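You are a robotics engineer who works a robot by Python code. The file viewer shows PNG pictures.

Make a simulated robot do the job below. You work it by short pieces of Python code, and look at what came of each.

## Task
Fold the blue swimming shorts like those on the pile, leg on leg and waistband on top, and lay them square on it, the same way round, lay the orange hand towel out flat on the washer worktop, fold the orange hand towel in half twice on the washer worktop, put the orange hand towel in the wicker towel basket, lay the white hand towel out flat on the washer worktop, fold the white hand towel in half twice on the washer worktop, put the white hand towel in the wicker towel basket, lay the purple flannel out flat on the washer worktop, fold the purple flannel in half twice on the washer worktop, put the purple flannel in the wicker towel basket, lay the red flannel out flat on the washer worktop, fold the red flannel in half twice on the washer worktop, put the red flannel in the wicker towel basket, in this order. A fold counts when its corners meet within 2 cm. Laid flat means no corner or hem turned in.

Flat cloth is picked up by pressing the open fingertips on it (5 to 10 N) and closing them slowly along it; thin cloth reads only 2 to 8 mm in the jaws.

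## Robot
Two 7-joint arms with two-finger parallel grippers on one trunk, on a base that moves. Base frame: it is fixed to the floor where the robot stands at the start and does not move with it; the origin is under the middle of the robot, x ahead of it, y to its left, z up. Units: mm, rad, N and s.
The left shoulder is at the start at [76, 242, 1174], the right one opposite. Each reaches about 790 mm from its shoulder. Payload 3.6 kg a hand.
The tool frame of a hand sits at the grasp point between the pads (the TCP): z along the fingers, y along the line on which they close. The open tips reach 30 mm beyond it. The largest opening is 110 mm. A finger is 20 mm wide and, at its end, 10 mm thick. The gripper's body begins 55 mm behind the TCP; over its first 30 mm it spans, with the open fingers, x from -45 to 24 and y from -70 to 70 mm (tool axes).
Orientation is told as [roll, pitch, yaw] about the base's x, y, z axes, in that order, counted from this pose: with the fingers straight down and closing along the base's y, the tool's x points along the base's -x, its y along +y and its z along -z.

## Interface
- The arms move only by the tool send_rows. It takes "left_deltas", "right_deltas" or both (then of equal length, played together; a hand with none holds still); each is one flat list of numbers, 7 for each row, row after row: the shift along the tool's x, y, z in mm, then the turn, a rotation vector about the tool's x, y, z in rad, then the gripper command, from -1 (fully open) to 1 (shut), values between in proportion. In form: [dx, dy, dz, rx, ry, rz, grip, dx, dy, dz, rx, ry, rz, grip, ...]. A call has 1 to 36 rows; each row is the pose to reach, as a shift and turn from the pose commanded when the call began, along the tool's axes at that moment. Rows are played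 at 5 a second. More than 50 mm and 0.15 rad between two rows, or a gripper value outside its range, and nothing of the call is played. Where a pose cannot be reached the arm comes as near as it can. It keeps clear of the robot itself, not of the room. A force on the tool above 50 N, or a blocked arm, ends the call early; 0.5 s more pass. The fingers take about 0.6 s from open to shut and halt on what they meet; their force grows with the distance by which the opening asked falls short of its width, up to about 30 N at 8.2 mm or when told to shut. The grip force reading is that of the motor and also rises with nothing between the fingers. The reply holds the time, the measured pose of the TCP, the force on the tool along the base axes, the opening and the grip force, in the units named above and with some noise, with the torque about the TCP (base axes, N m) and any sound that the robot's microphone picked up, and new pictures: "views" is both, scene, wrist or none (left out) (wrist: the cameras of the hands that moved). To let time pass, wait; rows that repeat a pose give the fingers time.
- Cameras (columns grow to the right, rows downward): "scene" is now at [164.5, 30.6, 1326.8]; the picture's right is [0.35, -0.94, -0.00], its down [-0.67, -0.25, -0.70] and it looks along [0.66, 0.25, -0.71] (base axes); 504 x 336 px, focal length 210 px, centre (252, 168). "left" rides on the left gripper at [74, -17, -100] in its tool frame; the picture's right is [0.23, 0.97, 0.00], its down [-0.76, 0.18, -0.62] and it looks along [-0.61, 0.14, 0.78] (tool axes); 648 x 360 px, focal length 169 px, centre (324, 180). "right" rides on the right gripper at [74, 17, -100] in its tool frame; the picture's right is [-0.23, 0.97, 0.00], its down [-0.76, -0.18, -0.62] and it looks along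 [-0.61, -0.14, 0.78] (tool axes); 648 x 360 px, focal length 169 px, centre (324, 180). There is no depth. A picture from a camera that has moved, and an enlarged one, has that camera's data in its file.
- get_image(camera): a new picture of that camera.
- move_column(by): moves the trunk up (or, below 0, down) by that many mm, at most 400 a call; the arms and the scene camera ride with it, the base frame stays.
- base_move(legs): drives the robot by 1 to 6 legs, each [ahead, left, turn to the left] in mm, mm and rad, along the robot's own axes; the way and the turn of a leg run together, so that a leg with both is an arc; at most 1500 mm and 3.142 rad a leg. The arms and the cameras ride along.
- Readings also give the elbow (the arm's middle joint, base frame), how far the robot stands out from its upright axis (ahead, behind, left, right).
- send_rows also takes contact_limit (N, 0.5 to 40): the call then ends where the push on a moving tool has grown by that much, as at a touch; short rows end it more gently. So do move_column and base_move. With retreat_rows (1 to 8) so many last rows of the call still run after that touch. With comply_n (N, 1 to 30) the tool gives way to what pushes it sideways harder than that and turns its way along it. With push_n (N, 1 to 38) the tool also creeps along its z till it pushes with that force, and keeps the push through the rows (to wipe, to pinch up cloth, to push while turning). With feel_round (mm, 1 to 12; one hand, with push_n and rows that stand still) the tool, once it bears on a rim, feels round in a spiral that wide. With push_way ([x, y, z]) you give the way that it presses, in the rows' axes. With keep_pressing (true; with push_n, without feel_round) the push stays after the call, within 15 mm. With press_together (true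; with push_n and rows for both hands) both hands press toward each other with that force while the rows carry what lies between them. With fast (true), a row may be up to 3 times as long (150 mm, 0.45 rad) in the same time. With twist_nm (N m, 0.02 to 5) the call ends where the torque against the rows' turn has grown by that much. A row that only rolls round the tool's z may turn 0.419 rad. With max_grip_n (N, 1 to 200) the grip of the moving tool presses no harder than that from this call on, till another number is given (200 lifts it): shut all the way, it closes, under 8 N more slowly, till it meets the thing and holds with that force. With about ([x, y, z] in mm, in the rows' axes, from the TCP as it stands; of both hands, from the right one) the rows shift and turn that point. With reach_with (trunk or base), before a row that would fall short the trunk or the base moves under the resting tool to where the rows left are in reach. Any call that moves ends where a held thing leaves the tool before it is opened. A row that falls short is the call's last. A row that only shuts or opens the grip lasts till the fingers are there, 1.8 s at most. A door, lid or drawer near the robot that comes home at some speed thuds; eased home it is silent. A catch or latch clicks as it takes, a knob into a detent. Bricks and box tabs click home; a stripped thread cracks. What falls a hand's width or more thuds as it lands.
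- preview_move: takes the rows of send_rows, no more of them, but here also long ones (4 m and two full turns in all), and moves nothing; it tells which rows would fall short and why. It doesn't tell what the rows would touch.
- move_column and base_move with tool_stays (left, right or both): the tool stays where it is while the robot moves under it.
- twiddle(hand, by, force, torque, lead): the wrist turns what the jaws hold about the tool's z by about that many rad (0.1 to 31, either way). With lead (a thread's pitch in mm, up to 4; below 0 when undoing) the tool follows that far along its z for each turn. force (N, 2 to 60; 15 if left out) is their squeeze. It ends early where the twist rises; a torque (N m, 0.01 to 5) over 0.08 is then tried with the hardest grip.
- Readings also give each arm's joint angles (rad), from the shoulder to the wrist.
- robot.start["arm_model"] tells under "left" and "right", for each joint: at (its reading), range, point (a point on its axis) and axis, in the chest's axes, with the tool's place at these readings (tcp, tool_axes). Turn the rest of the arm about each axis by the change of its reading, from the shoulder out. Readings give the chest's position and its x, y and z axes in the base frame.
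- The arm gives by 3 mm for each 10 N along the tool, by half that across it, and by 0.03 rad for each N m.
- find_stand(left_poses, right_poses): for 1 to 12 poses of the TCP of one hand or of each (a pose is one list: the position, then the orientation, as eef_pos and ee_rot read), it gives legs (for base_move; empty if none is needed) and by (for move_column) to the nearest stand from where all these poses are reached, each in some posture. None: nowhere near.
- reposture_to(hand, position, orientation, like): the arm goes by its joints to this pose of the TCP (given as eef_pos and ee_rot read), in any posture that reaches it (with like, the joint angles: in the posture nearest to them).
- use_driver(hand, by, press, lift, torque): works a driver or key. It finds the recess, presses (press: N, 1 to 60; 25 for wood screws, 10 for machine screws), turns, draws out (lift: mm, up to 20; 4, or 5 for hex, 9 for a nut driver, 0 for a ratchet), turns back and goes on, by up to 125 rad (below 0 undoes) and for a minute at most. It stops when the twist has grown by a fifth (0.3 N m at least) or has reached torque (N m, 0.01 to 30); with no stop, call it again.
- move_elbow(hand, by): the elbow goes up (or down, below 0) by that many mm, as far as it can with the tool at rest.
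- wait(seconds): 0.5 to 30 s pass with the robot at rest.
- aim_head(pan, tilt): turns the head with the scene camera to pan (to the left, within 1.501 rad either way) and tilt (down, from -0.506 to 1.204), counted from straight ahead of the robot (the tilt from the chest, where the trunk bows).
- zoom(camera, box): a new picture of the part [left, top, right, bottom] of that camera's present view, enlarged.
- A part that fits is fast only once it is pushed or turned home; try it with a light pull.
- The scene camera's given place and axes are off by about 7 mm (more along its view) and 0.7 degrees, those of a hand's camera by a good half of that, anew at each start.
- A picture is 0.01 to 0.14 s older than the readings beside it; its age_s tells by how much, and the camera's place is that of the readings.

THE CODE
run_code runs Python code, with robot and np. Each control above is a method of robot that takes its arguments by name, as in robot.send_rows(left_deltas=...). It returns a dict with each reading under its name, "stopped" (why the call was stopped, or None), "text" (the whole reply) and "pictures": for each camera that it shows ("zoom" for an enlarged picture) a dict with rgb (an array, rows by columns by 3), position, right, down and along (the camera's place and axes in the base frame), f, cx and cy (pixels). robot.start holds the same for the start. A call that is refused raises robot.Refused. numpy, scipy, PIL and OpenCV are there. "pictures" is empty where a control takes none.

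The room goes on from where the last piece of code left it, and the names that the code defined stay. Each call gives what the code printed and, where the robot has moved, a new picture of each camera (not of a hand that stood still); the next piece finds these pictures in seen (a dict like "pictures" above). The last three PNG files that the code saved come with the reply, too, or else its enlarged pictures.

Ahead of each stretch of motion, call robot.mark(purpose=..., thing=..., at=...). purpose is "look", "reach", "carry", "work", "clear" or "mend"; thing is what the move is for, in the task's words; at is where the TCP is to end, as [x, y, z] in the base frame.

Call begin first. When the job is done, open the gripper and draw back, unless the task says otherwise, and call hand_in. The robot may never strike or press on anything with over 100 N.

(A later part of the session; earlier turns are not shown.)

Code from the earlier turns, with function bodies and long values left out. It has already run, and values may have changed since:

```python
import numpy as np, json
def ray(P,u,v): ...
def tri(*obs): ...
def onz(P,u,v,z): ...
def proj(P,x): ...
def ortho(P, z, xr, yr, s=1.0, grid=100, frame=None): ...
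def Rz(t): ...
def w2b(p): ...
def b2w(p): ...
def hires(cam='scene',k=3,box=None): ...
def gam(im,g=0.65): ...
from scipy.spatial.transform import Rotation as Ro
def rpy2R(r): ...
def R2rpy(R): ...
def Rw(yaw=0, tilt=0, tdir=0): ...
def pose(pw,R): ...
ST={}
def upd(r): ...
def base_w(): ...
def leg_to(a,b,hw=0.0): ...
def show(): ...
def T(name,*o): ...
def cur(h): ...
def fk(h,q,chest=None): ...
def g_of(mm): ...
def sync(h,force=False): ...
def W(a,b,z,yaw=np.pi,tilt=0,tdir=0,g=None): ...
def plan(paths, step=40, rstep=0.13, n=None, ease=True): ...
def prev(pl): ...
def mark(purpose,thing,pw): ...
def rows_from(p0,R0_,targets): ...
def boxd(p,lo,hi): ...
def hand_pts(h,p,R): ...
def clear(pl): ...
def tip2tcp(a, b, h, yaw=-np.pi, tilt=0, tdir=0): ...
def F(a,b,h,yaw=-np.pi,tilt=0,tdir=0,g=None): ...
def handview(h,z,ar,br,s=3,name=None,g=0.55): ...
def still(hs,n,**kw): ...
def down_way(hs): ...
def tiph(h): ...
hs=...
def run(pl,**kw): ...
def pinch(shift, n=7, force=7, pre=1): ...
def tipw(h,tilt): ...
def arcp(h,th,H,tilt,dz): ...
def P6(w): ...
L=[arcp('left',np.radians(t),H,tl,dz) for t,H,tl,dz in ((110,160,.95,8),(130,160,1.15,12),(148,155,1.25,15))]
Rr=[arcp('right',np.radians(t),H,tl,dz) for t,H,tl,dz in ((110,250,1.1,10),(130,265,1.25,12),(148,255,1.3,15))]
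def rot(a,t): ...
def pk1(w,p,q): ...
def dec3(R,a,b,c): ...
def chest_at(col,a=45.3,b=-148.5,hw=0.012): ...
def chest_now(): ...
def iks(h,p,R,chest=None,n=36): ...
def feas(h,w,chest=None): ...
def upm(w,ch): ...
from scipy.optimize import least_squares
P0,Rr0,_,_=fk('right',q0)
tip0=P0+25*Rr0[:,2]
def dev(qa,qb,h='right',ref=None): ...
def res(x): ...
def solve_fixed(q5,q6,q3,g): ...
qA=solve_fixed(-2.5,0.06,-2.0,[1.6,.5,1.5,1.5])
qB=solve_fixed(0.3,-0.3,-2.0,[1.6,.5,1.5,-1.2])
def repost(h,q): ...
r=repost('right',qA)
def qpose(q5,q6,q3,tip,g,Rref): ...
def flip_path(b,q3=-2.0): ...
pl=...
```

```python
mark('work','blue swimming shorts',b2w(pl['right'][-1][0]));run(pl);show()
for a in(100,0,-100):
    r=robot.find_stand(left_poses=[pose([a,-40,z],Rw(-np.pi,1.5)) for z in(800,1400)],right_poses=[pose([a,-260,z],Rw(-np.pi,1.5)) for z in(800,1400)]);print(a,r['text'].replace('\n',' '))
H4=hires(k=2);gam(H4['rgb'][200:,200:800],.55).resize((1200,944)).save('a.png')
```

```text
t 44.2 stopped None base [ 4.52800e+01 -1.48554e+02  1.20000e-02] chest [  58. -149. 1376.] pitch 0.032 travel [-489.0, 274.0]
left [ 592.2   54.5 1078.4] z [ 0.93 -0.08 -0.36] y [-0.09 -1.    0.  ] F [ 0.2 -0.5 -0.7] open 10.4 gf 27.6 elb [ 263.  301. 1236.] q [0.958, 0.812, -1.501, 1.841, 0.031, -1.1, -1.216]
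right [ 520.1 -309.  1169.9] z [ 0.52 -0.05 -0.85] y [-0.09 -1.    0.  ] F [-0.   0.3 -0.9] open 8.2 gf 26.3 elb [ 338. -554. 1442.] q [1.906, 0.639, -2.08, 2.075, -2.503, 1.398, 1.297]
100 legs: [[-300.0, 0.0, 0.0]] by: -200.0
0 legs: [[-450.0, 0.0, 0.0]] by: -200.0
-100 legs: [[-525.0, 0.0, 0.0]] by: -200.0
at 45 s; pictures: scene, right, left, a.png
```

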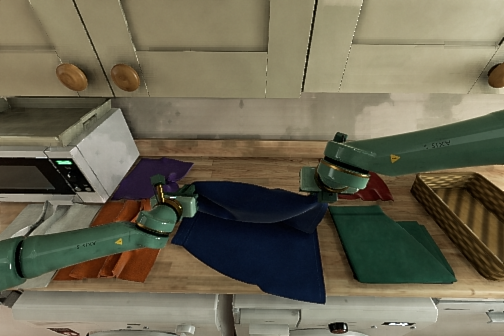

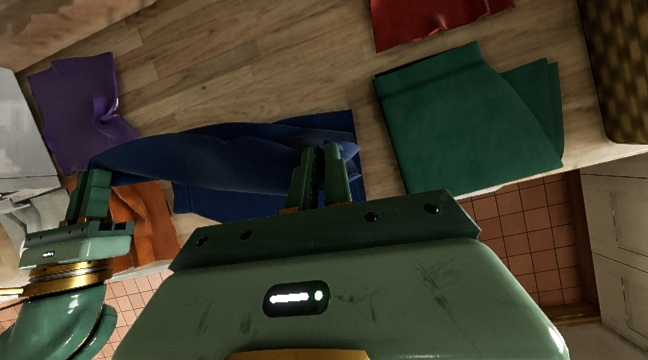

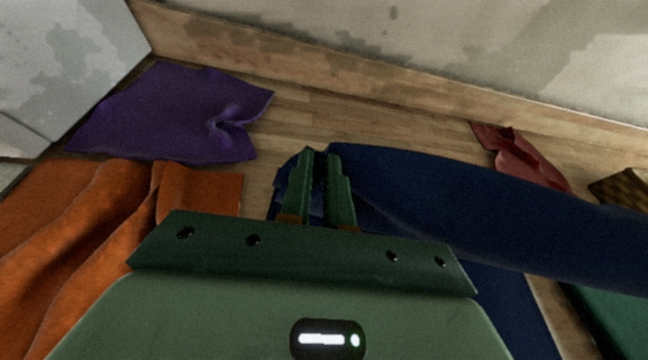

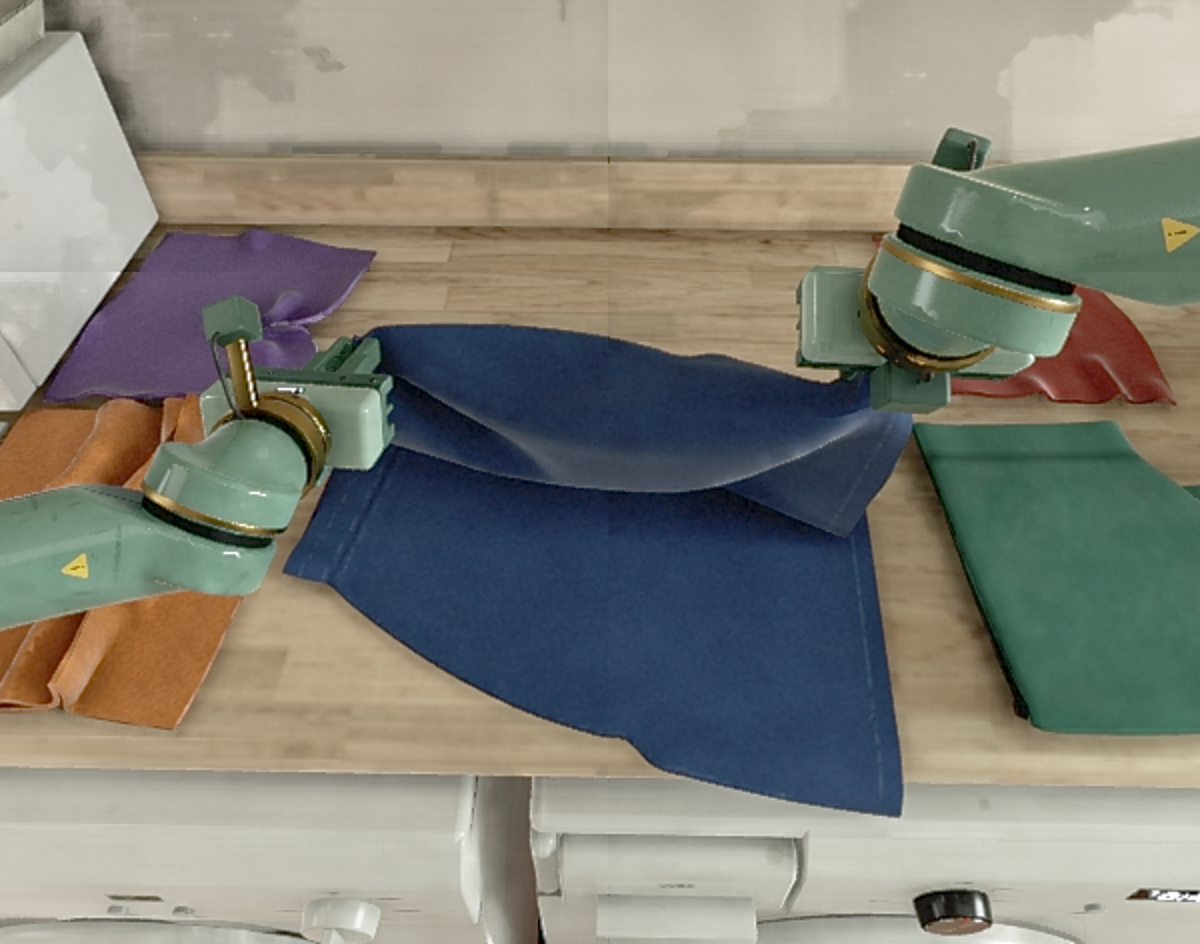

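```python
HR=hires('right',3);HL=hires('left',3);H4=hires(k=3)
gam(HR['rgb'][250:750,200:1300],.45).save('a.png')
gam(HL['rgb'][350:1080,700:1944],.45).save('b.png')
gam(H4['rgb'][450:950,400:1100],.45).resize((1400,1000)).save('c.png')
```

```text
at 45 s; pictures: a.png, b.png, c.png
```

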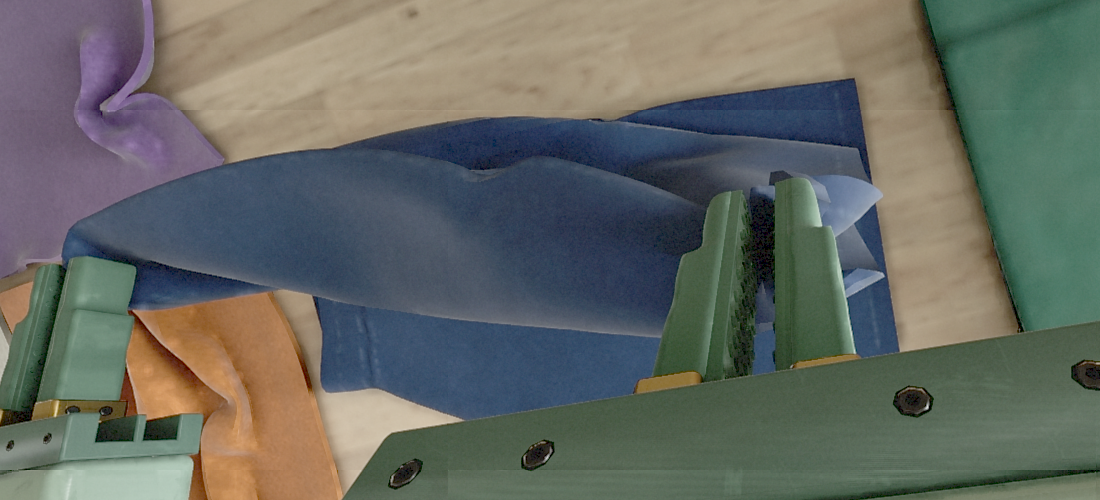

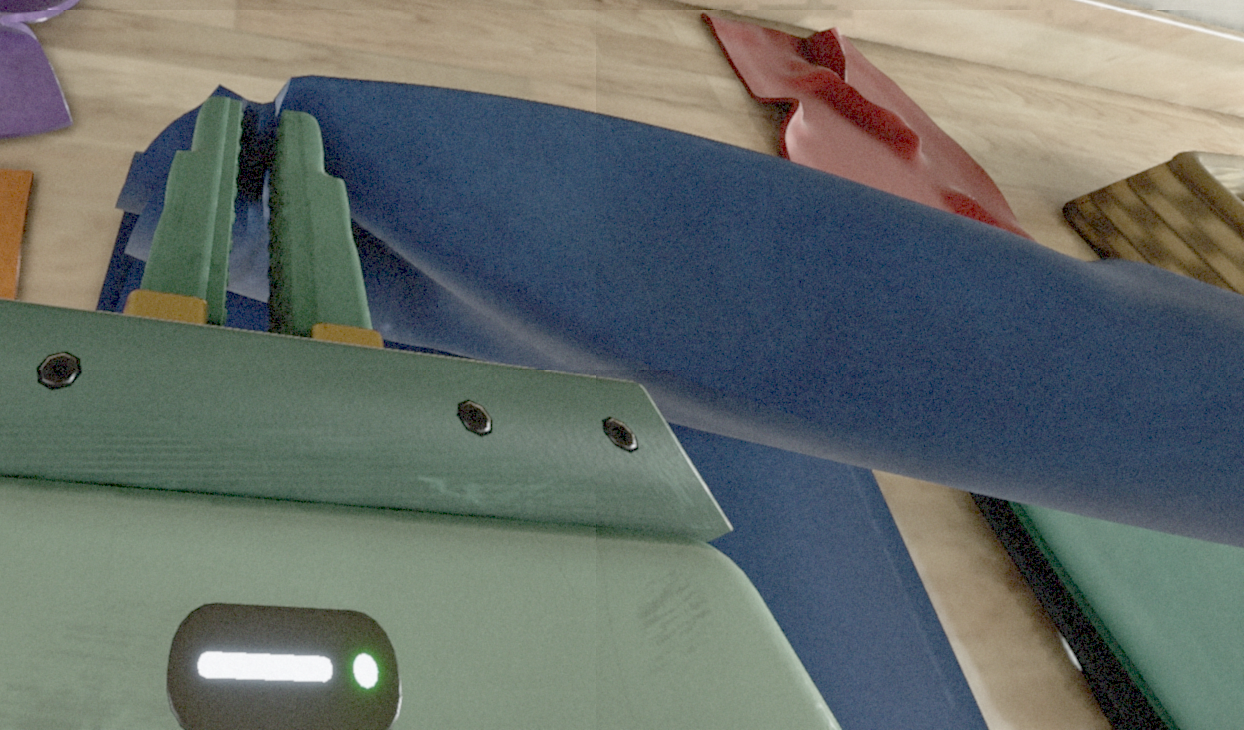

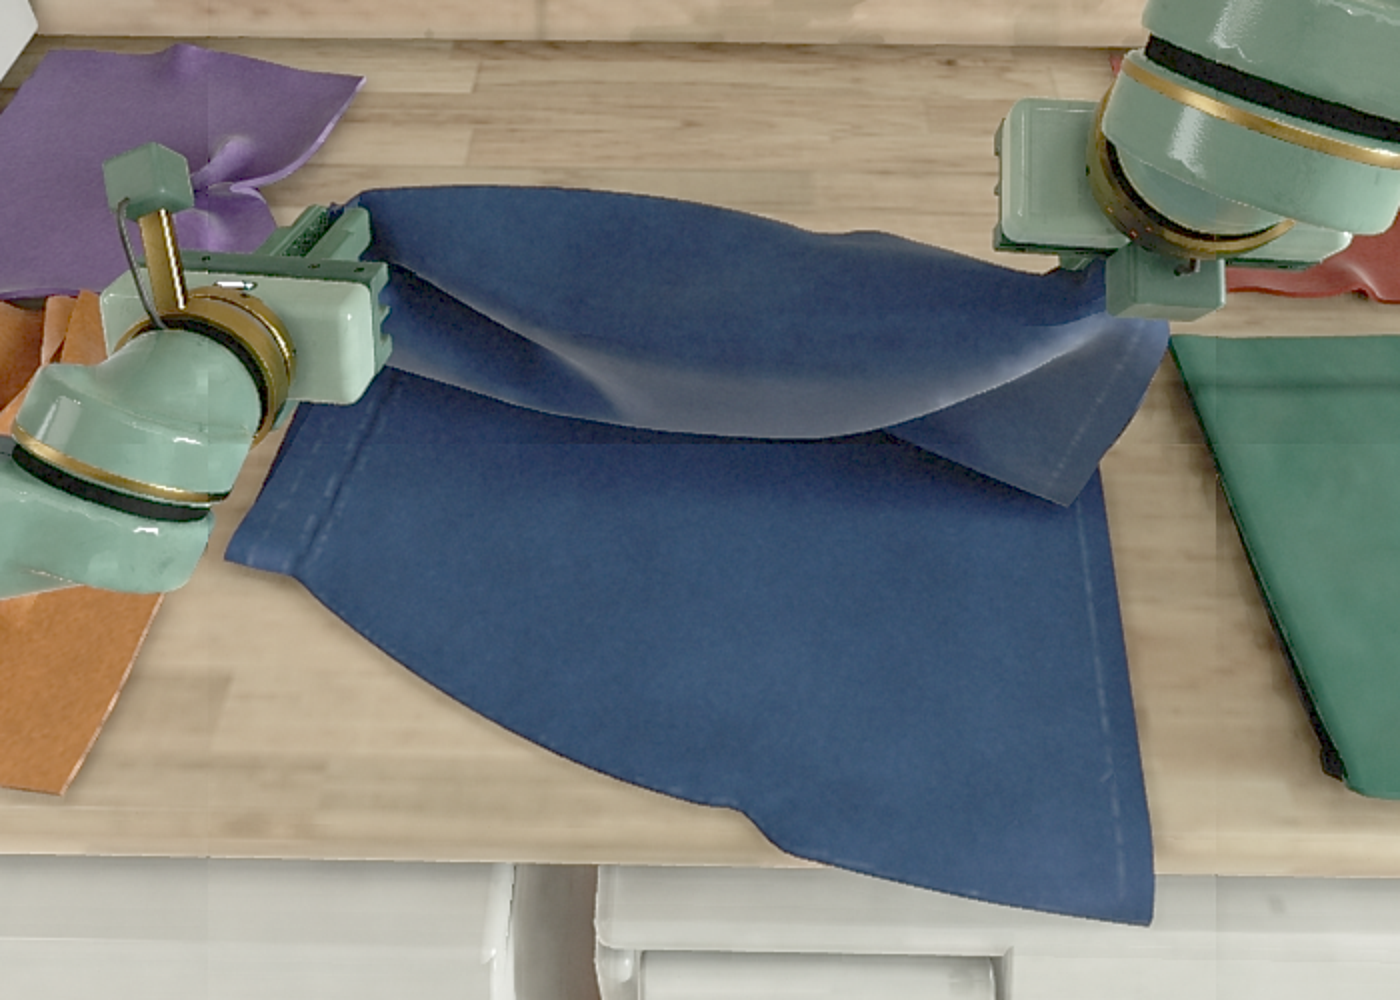

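```python
T('kink',(HR,1083,525),(H4,935,702.5))
for z in(910,920,935): print('top inner corner',z,b2w(onz(HR,1058,400,z)).round())
print('bottom inner corner',b2w(onz(HR,1055,329,908)).round())
T('near wb corner',(HR,524,640),(H4,513,729))
print('outer hem',b2w(onz(H4,400+1150/2,450+924/2,893)).round(),b2w(H4['position']))
T('notch',(HR,680,425),(H4,400+820/2,450+233/2),(HL,1800,613))
```

```text
kink [ 498. -332. 1004.] [16. 16.]
top inner corner 910 [ 574. -360.  910.]
top inner corner 920 [ 573. -359.  920.]
top inner corner 935 [ 571. -358.  935.]
bottom inner corner [ 623. -371.  908.]
near wb corner [514. 112. 929.] [1.3 1.3]
outer hem [ 360. -343.  893.] [ 162.38993432 -148.20468694 1536.7       ]
notch [ 586. -197. 1098.] [1.8 2.4 4. ]
at 45 s; pictures: none, as the robot has not moved
```

```python
pl=plan({'right':[F(575,-324,240,-np.pi-.09,.58,-.09),F(612,-332,228,-np.pi-.09,.6,-.09),F(600,-330,190,-np.pi-.09,.6,-.09)]},step=22)
if prev(pl) and clear(pl):
    mark('work','blue swimming shorts',b2w(pl['right'][-1][0]));run(pl);show()
    HR=hires('right',3);H4=hires(k=3,box=[130,150,370,320])
    gam(HR['rgb'][250:750,200:1300],.45).save('a.png')
    gam(H4['rgb'][450:950,400:1100],.45).resize((1400,1000)).save('c.png')
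```

```text
8 rows: every row is in reach
clearances {('right', 'cupboard'): 50}
t 46.8 stopped None base [ 4.52800e+01 -1.48554e+02  1.20000e-02] chest [  58. -149. 1376.] pitch 0.032 travel [-489.0, 274.0]
left [ 592.2   54.5 1078.5] z [ 0.93 -0.08 -0.36] y [-0.09 -1.    0.  ] F [ 0.1 -0.7 -0.7] open 10.4 gf 27.1 elb [ 263.  301. 1236.] q [0.96, 0.812, -1.501, 1.843, 0.035, -1.101, -1.216]
right [ 590.5 -329.6 1127.1] z [ 0.56 -0.06 -0.82] y [-0.09 -1.    0.01] F [-0.2  0.4 -0.4] open 8.2 gf 25.4 elb [ 350. -545. 1405.] q [1.766, 0.607, -2.086, 1.796, -2.536, 1.216, 1.234]
at 48 s; pictures: scene, right, a.png, c.png
```

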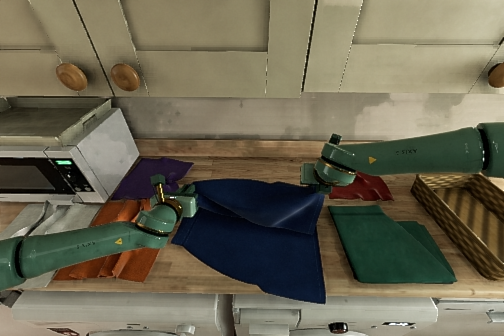

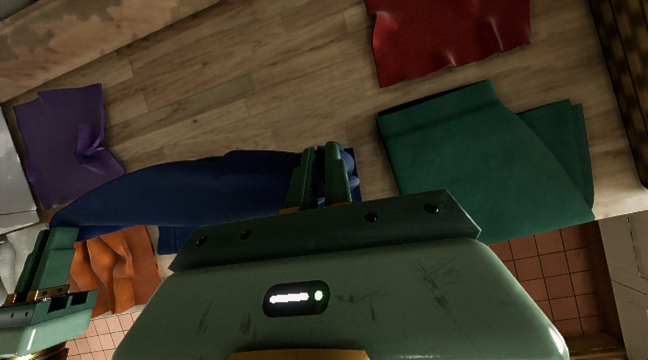

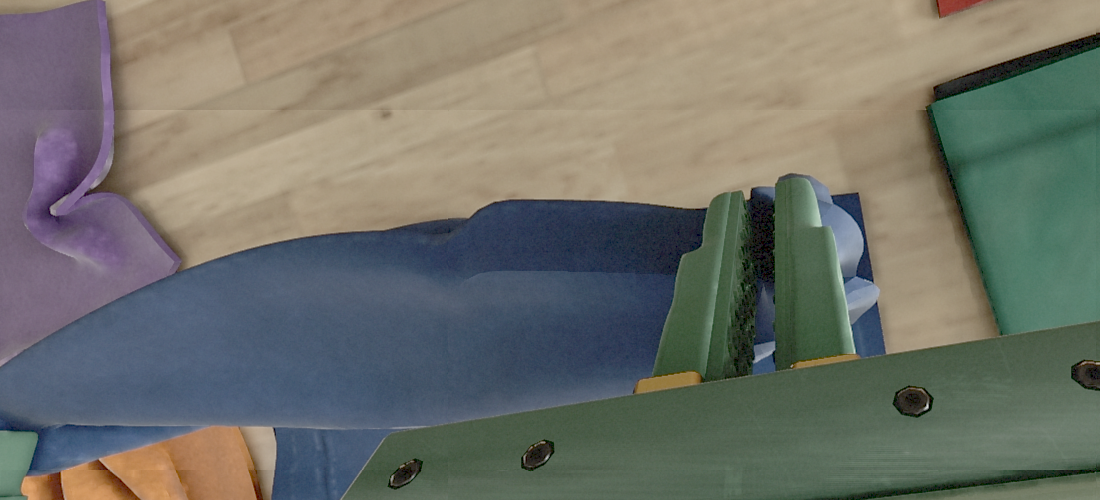

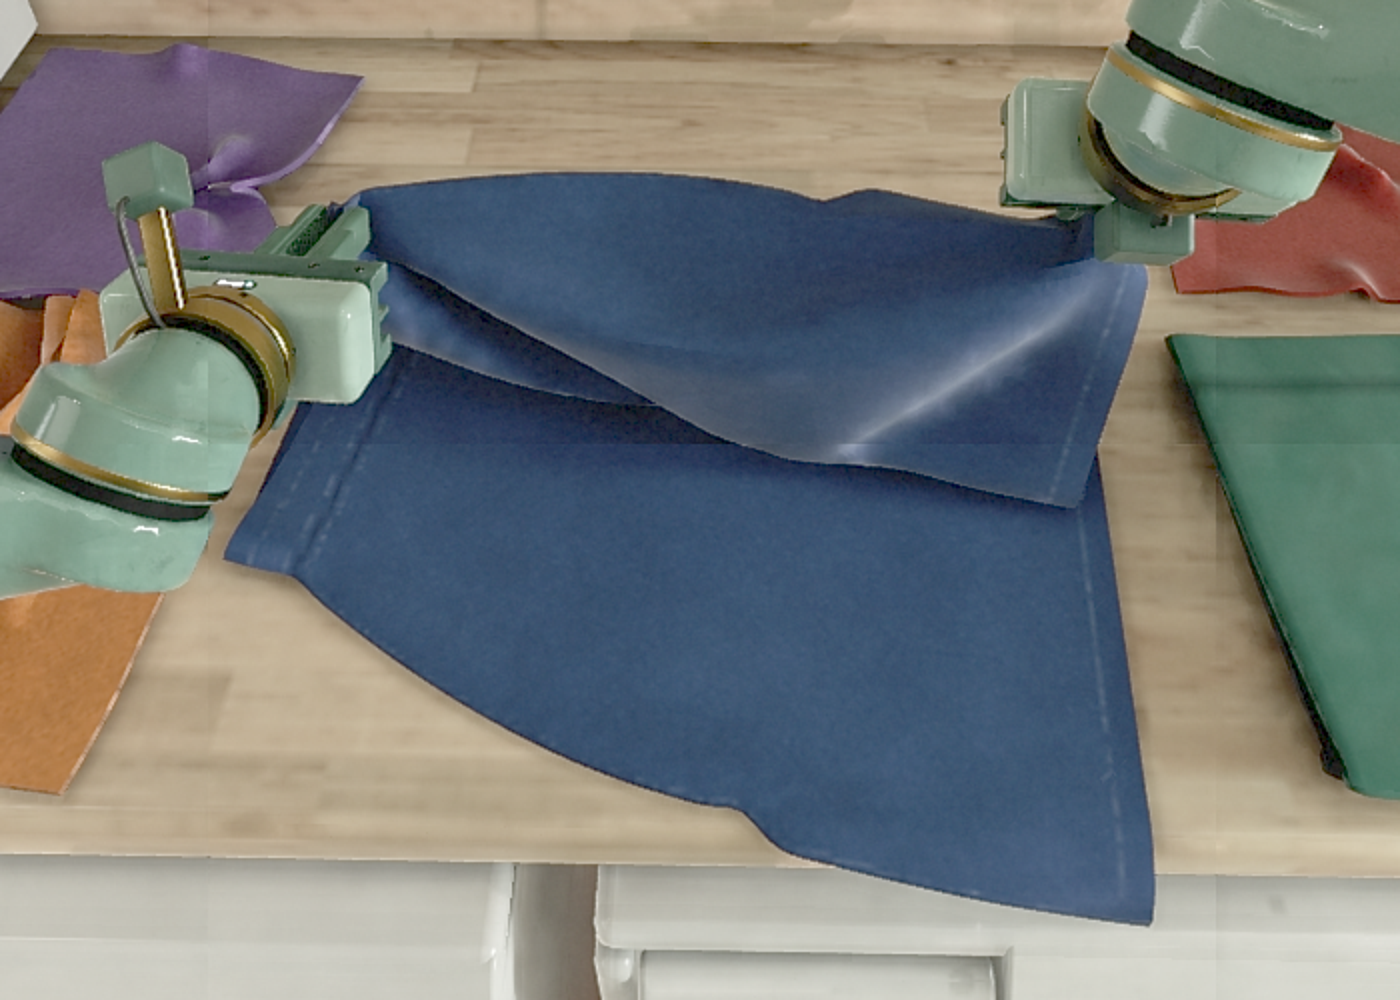

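```python
pl=plan({'right':[F(603,-330,245,-np.pi-.09,.62,-.09),F(615,-334,272,-np.pi-.09,.68,-.09)]},step=22)
if prev(pl) and clear(pl):
    mark('mend','blue swimming shorts',b2w(pl['right'][-1][0]));run(pl);show()
    HR=hires('right',3);H4=hires(k=3,box=[130,150,370,320]);HL=hires('left',2)
    gam(HR['rgb'][250:750,200:1300],.45).save('a.png')
    gam(HL['rgb'],.45).save('b.png')
    gam(H4['rgb'][450:950,400:1100],.45).resize((1400,1000)).save('c.png')
```

```text
6 rows: every row is in reach
clearances {('right', 'cupboard'): 49}
t 49.5 stopped None base [ 4.52800e+01 -1.48554e+02  1.20000e-02] chest [  58. -149. 1374.] pitch 0.032 travel [-489.0, 274.0]
left [ 592.2   54.2 1078.6] z [ 0.93 -0.09 -0.36] y [-0.09 -1.    0.  ] F [-0.  -1.1 -0.3] open 10.4 gf 27.4 elb [ 263.  301. 1235.] q [0.962, 0.815, -1.499, 1.847, 0.038, -1.103, -1.218]
right [ 602.7 -333.1 1208.1] z [ 0.63 -0.06 -0.77] y [-0.09 -1.    0.  ] F [ 0.1  1.4 -1.5] open 8.2 gf 25.8 elb [ 336. -554. 1448.] q [1.936, 0.641, -2.065, 1.845, -2.47, 1.269, 1.161]
at 51 s; pictures: scene, right, a.png, b.png, c.png
```

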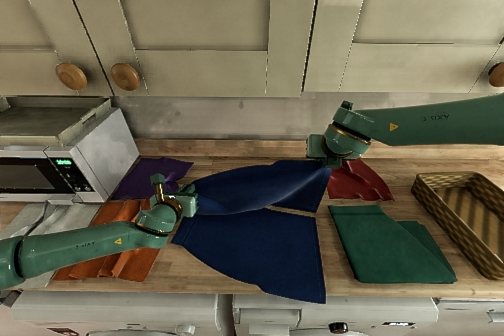

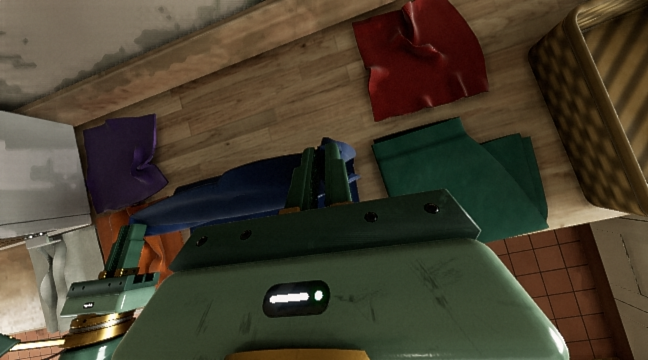

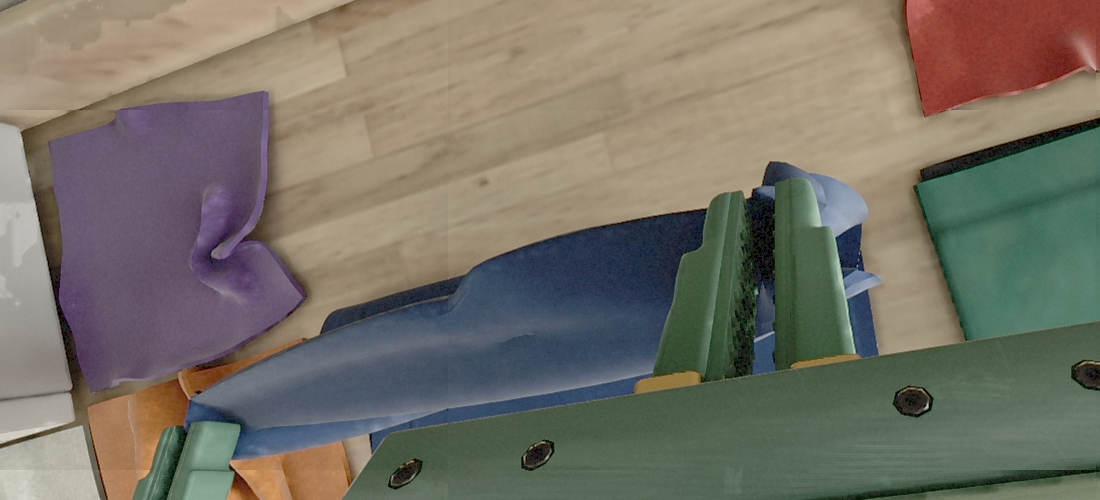

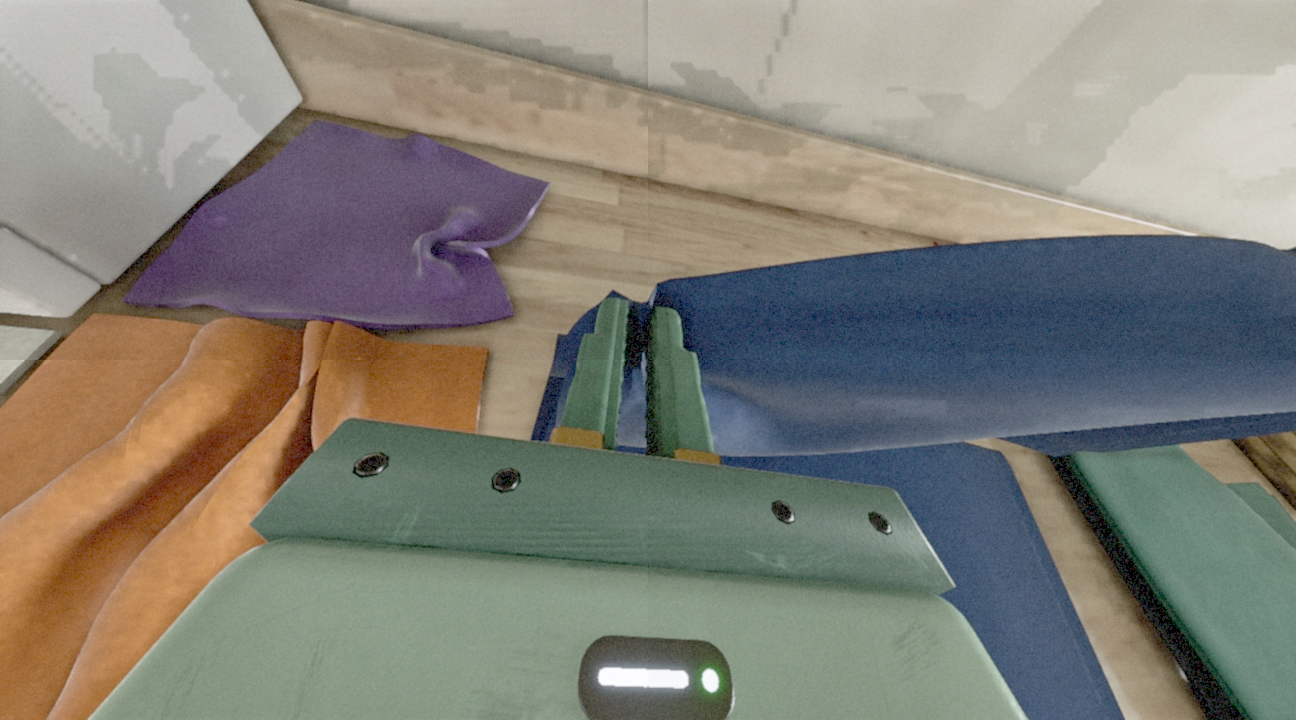

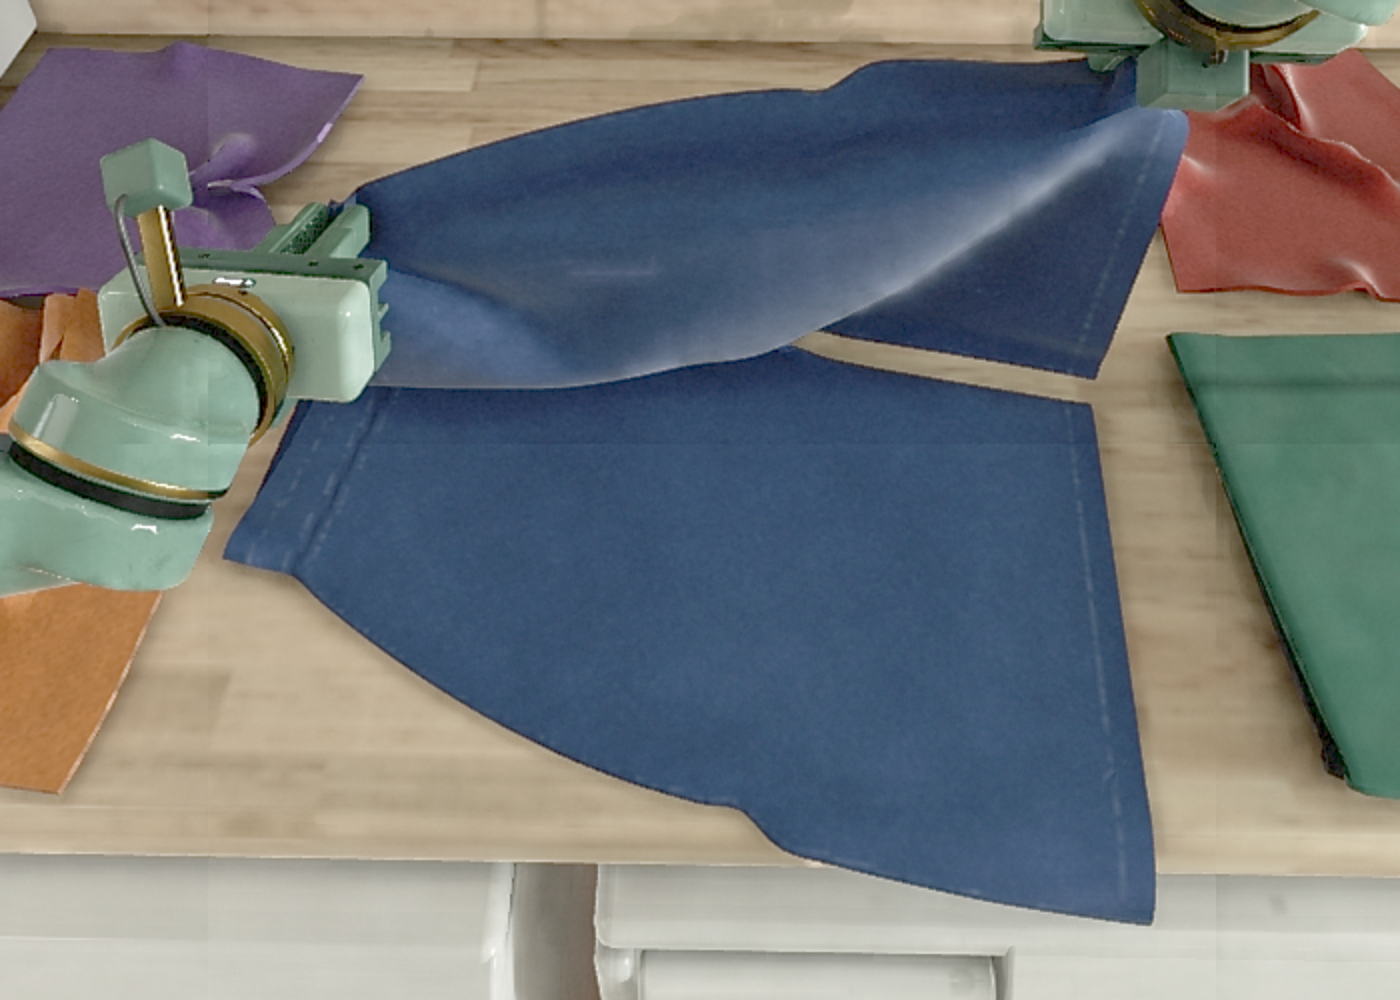

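```python
Y=-np.pi-.09
pl=plan({'right':[F(608,-332,243,Y,.64,-.09),F(572,-328,218,Y,.58,-.09),F(522,-322,182,Y,.5,-.09)],
         'left':[F(612,55,146,Y,1.2,-.09),F(602,57,138,Y,1.22,-.09),F(586,60,122,Y,1.25,-.09)]},step=20)
if prev(pl) and clear(pl):
    mark('work','blue swimming shorts',b2w(pl['right'][-1][0]));run(pl);show()
    r=upd(robot.base_move(legs=[[-170,0,0]],tool_stays='both'));show()
    for h in hs: sync(h,True)
    HR=hires('right',3);H4=hires(k=3,box=[130,100,370,320])
    gam(HR['rgb'][250:750,200:1300],.45).save('a.png')
    gam(H4['rgb'][350:850,400:1100],.45).resize((1400,1000)).save('c.png')
```

```text
9 rows: every row is in reach
clearances {('right', 'cupboard'): 49}
t 52.9 stopped None base [ 4.52800e+01 -1.48554e+02  1.20000e-02] chest [  58. -149. 1376.] pitch 0.032 travel [-489.0, 274.0]
left [ 560.2   61.6 1047.4] z [ 0.95 -0.08 -0.32] y [-0.09 -1.    0.  ] F [-0.1 -0.5 -0.7] open 10.4 gf 28.1 elb [ 240.  306. 1216.] q [0.831, 0.838, -1.504, 1.861, -0.178, -1.129, -1.086]
right [ 514.7 -321.7 1119.9] z [ 0.48 -0.05 -0.88] y [-0.09 -1.    0.  ] F [ 0.1  0.4 -0.4] open 8.1 gf 25.6 elb [ 341. -559. 1414.] q [1.808, 0.656, -2.124, 2.042, -2.552, 1.326, 1.326]
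t 57.0 stopped None base [-1.25144e+02 -1.49416e+02  1.10000e-02] chest [-109. -151. 1376.] pitch 0.032 travel [-489.0, 274.0]
left [ 562.8   62.3 1047.1] z [ 0.94 -0.08 -0.32] y [-0.08 -1.   -0.  ] F [ 0.1 -0.4 -0.6] open 10.4 gf 27.4 elb [ 155.  213. 1227.] q [1.061, 0.483, -1.515, 1.079, -0.222, -0.609, -1.183]
right [ 518.5 -320.9 1119.3] z [ 0.48 -0.05 -0.88] y [-0.09 -1.    0.  ] F [ 0.1  0.5 -0.6] open 8.1 gf 25.2 elb [ 212. -483. 1381.] q [1.66, 0.387, -1.995, 1.204, -2.142, 1.096, 0.801]
at 58 s; pictures: scene, right, left, a.png, c.png
```

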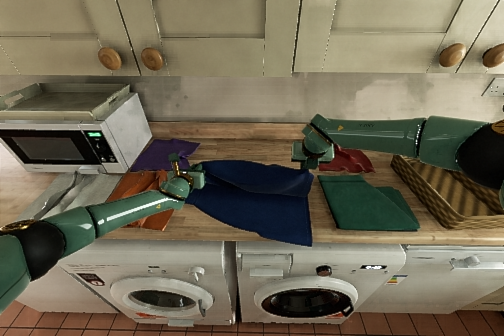

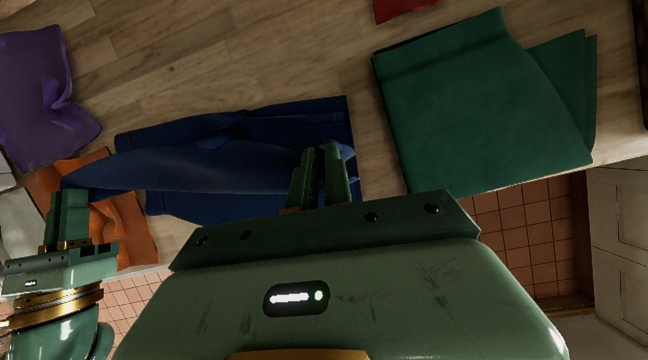

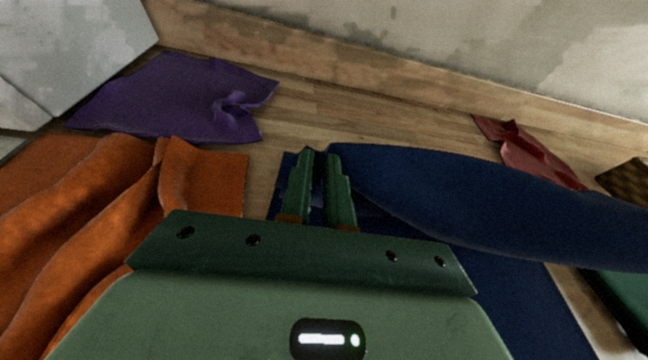

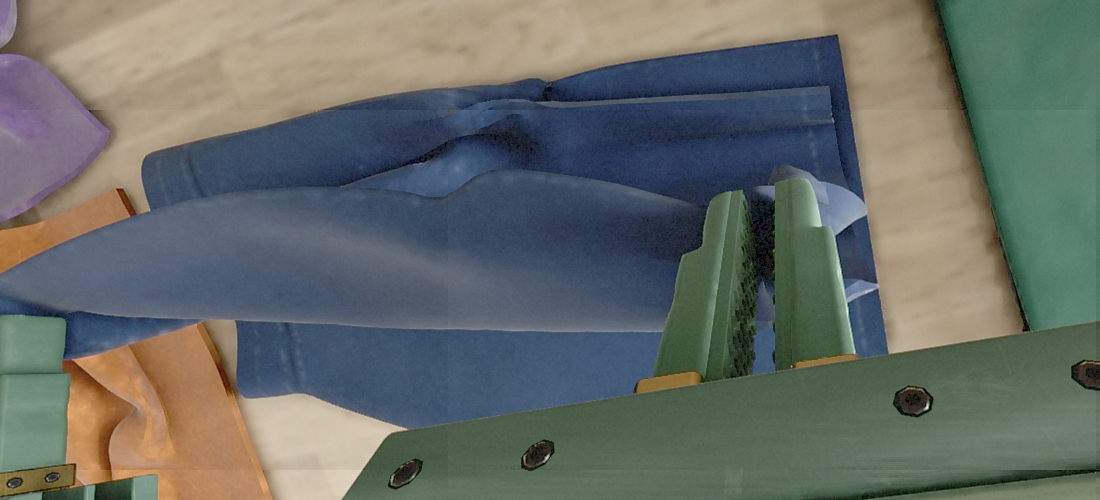

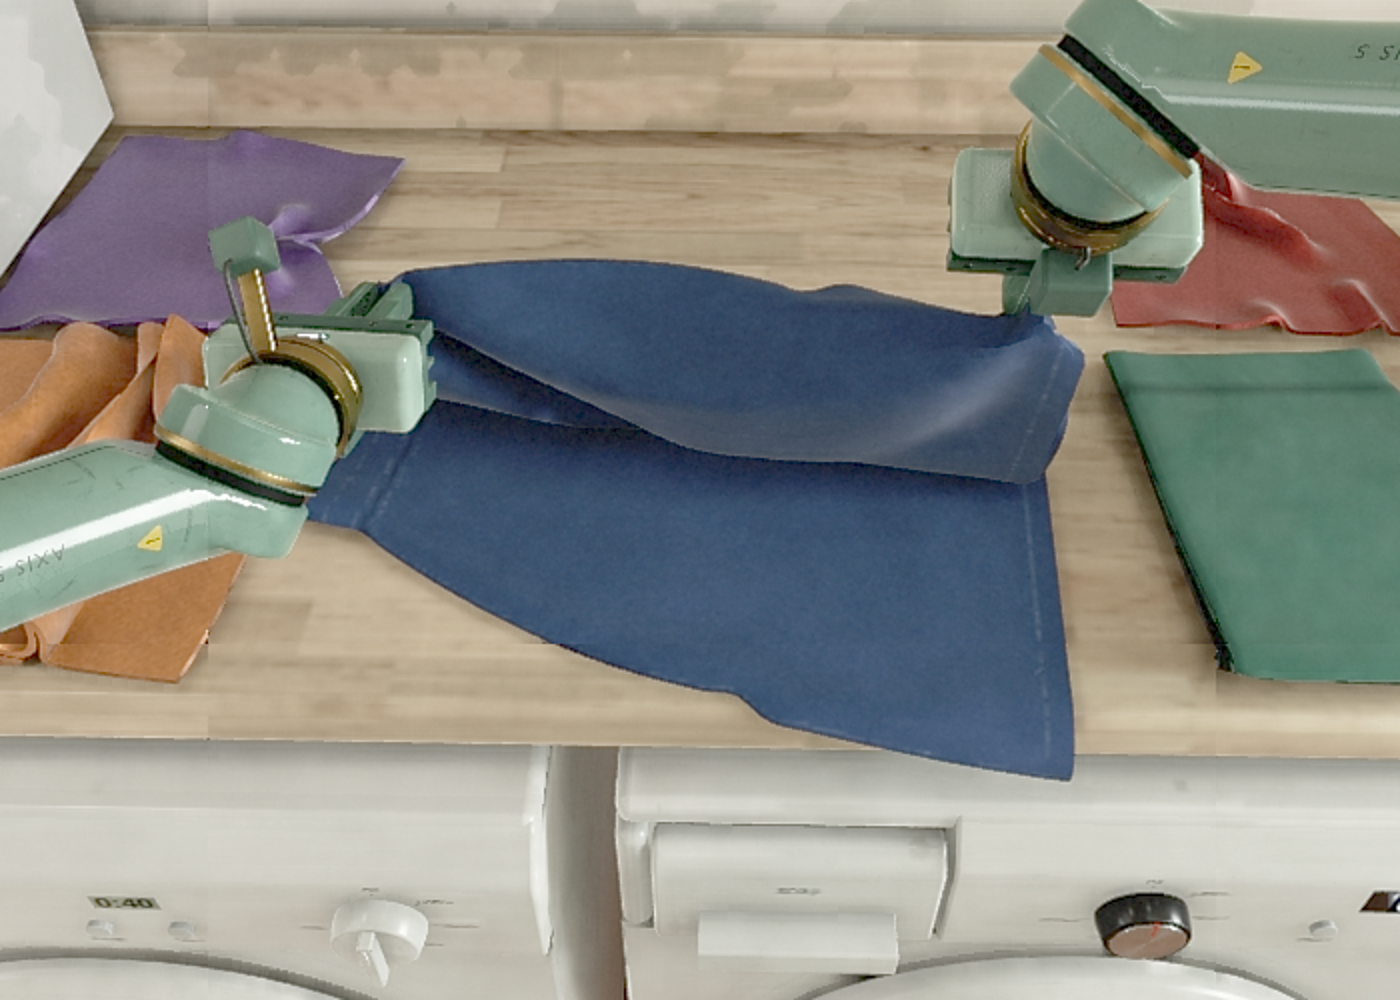

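```python
HR=hires('right',4)
gam(ortho(HR,912,(480,760),(-450,150),2.2,frame=w2b,grid=50),.45).save('a.png')
Z=robot.zoom(camera='right',box=[200,80,380,180])['pictures']['zoom'];gam(Z['rgb'],.45).resize((1296,720)).save('b.png')
```

```text
at 58 s; pictures: a.png, b.png
```

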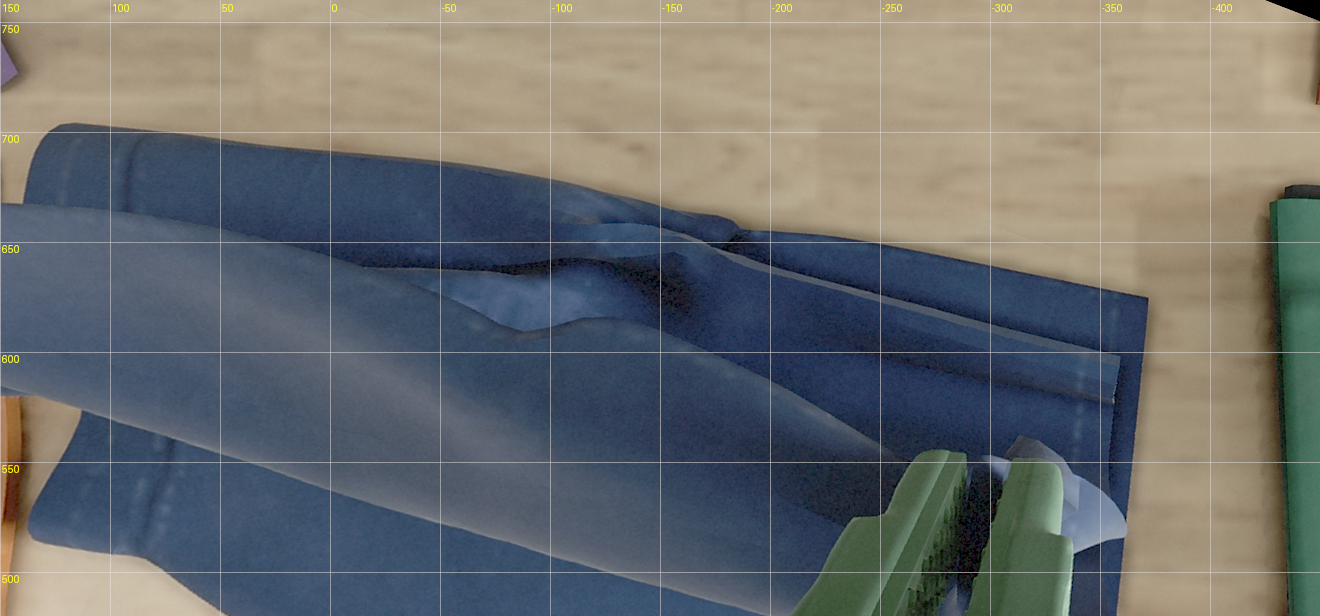

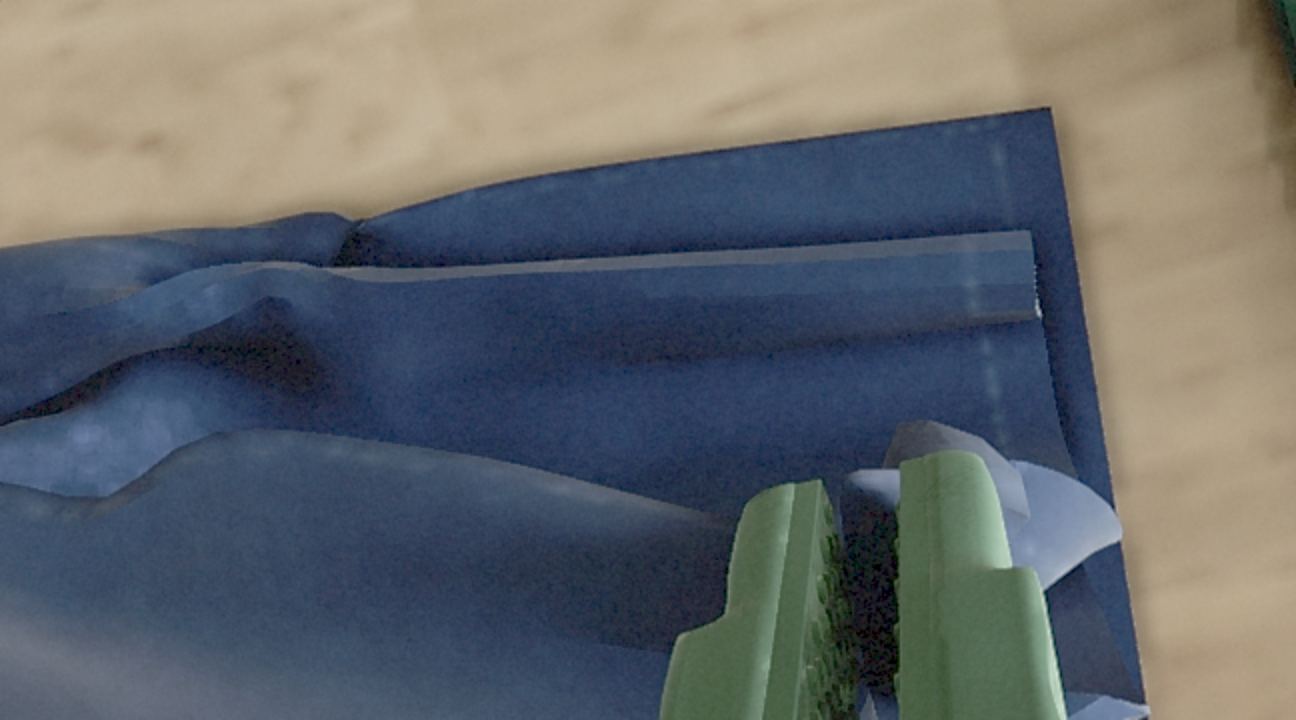

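```python
pl=plan({'right':[F(472,-315,140,Y,.5,-.09),F(425,-308,92,Y,.48,-.09),F(398,-304,55,Y,.46,-.09)],
         'left':[F(568,62,100,Y,1.25,-.09),F(552,63,76,Y,1.25,-.09),F(542,64,56,Y,1.22,-.09)]},step=22)
if prev(pl) and clear(pl):
    mark('work','blue swimming shorts',b2w(pl['right'][-1][0]));run(pl);show()
    HR=hires('right',3);H4=hires(k=3,box=[130,100,370,320]);HL=hires('left',2)
    gam(HR['rgb'][:750,200:1400],.45).save('a.png');gam(HL['rgb'],.45).save('b.png')
    gam(H4['rgb'][350:850,400:1100],.45).resize((1400,1000)).save('c.png')
```

```text
10 rows: every row is in reach
clearances {}
t 60.1 stopped None base [-1.25019e+02 -1.49351e+02  1.10000e-02] chest [-109. -151. 1376.] pitch 0.032 travel [-489.0, 274.0]
left [515.7  65.9 982.4] z [ 0.94 -0.09 -0.34] y [-0.09 -1.    0.  ] F [-0.3 -1.3 -0.4] open 10.4 gf 27.8 elb [ 127.  219. 1192.] q [0.899, 0.506, -1.47, 1.112, -0.424, -0.644, -1.042]
right [ 391.7 -303.1  993.6] z [ 0.44 -0.04 -0.89] y [-0.09 -1.    0.  ] F [ 1.   1.5 -0.5] open 8.0 gf 25.0 elb [ 198. -511. 1324.] q [1.475, 0.478, -2.094, 1.613, -2.594, 1.117, 1.33]
at 60 s; pictures: scene, right, left, a.png, b.png, c.png
```

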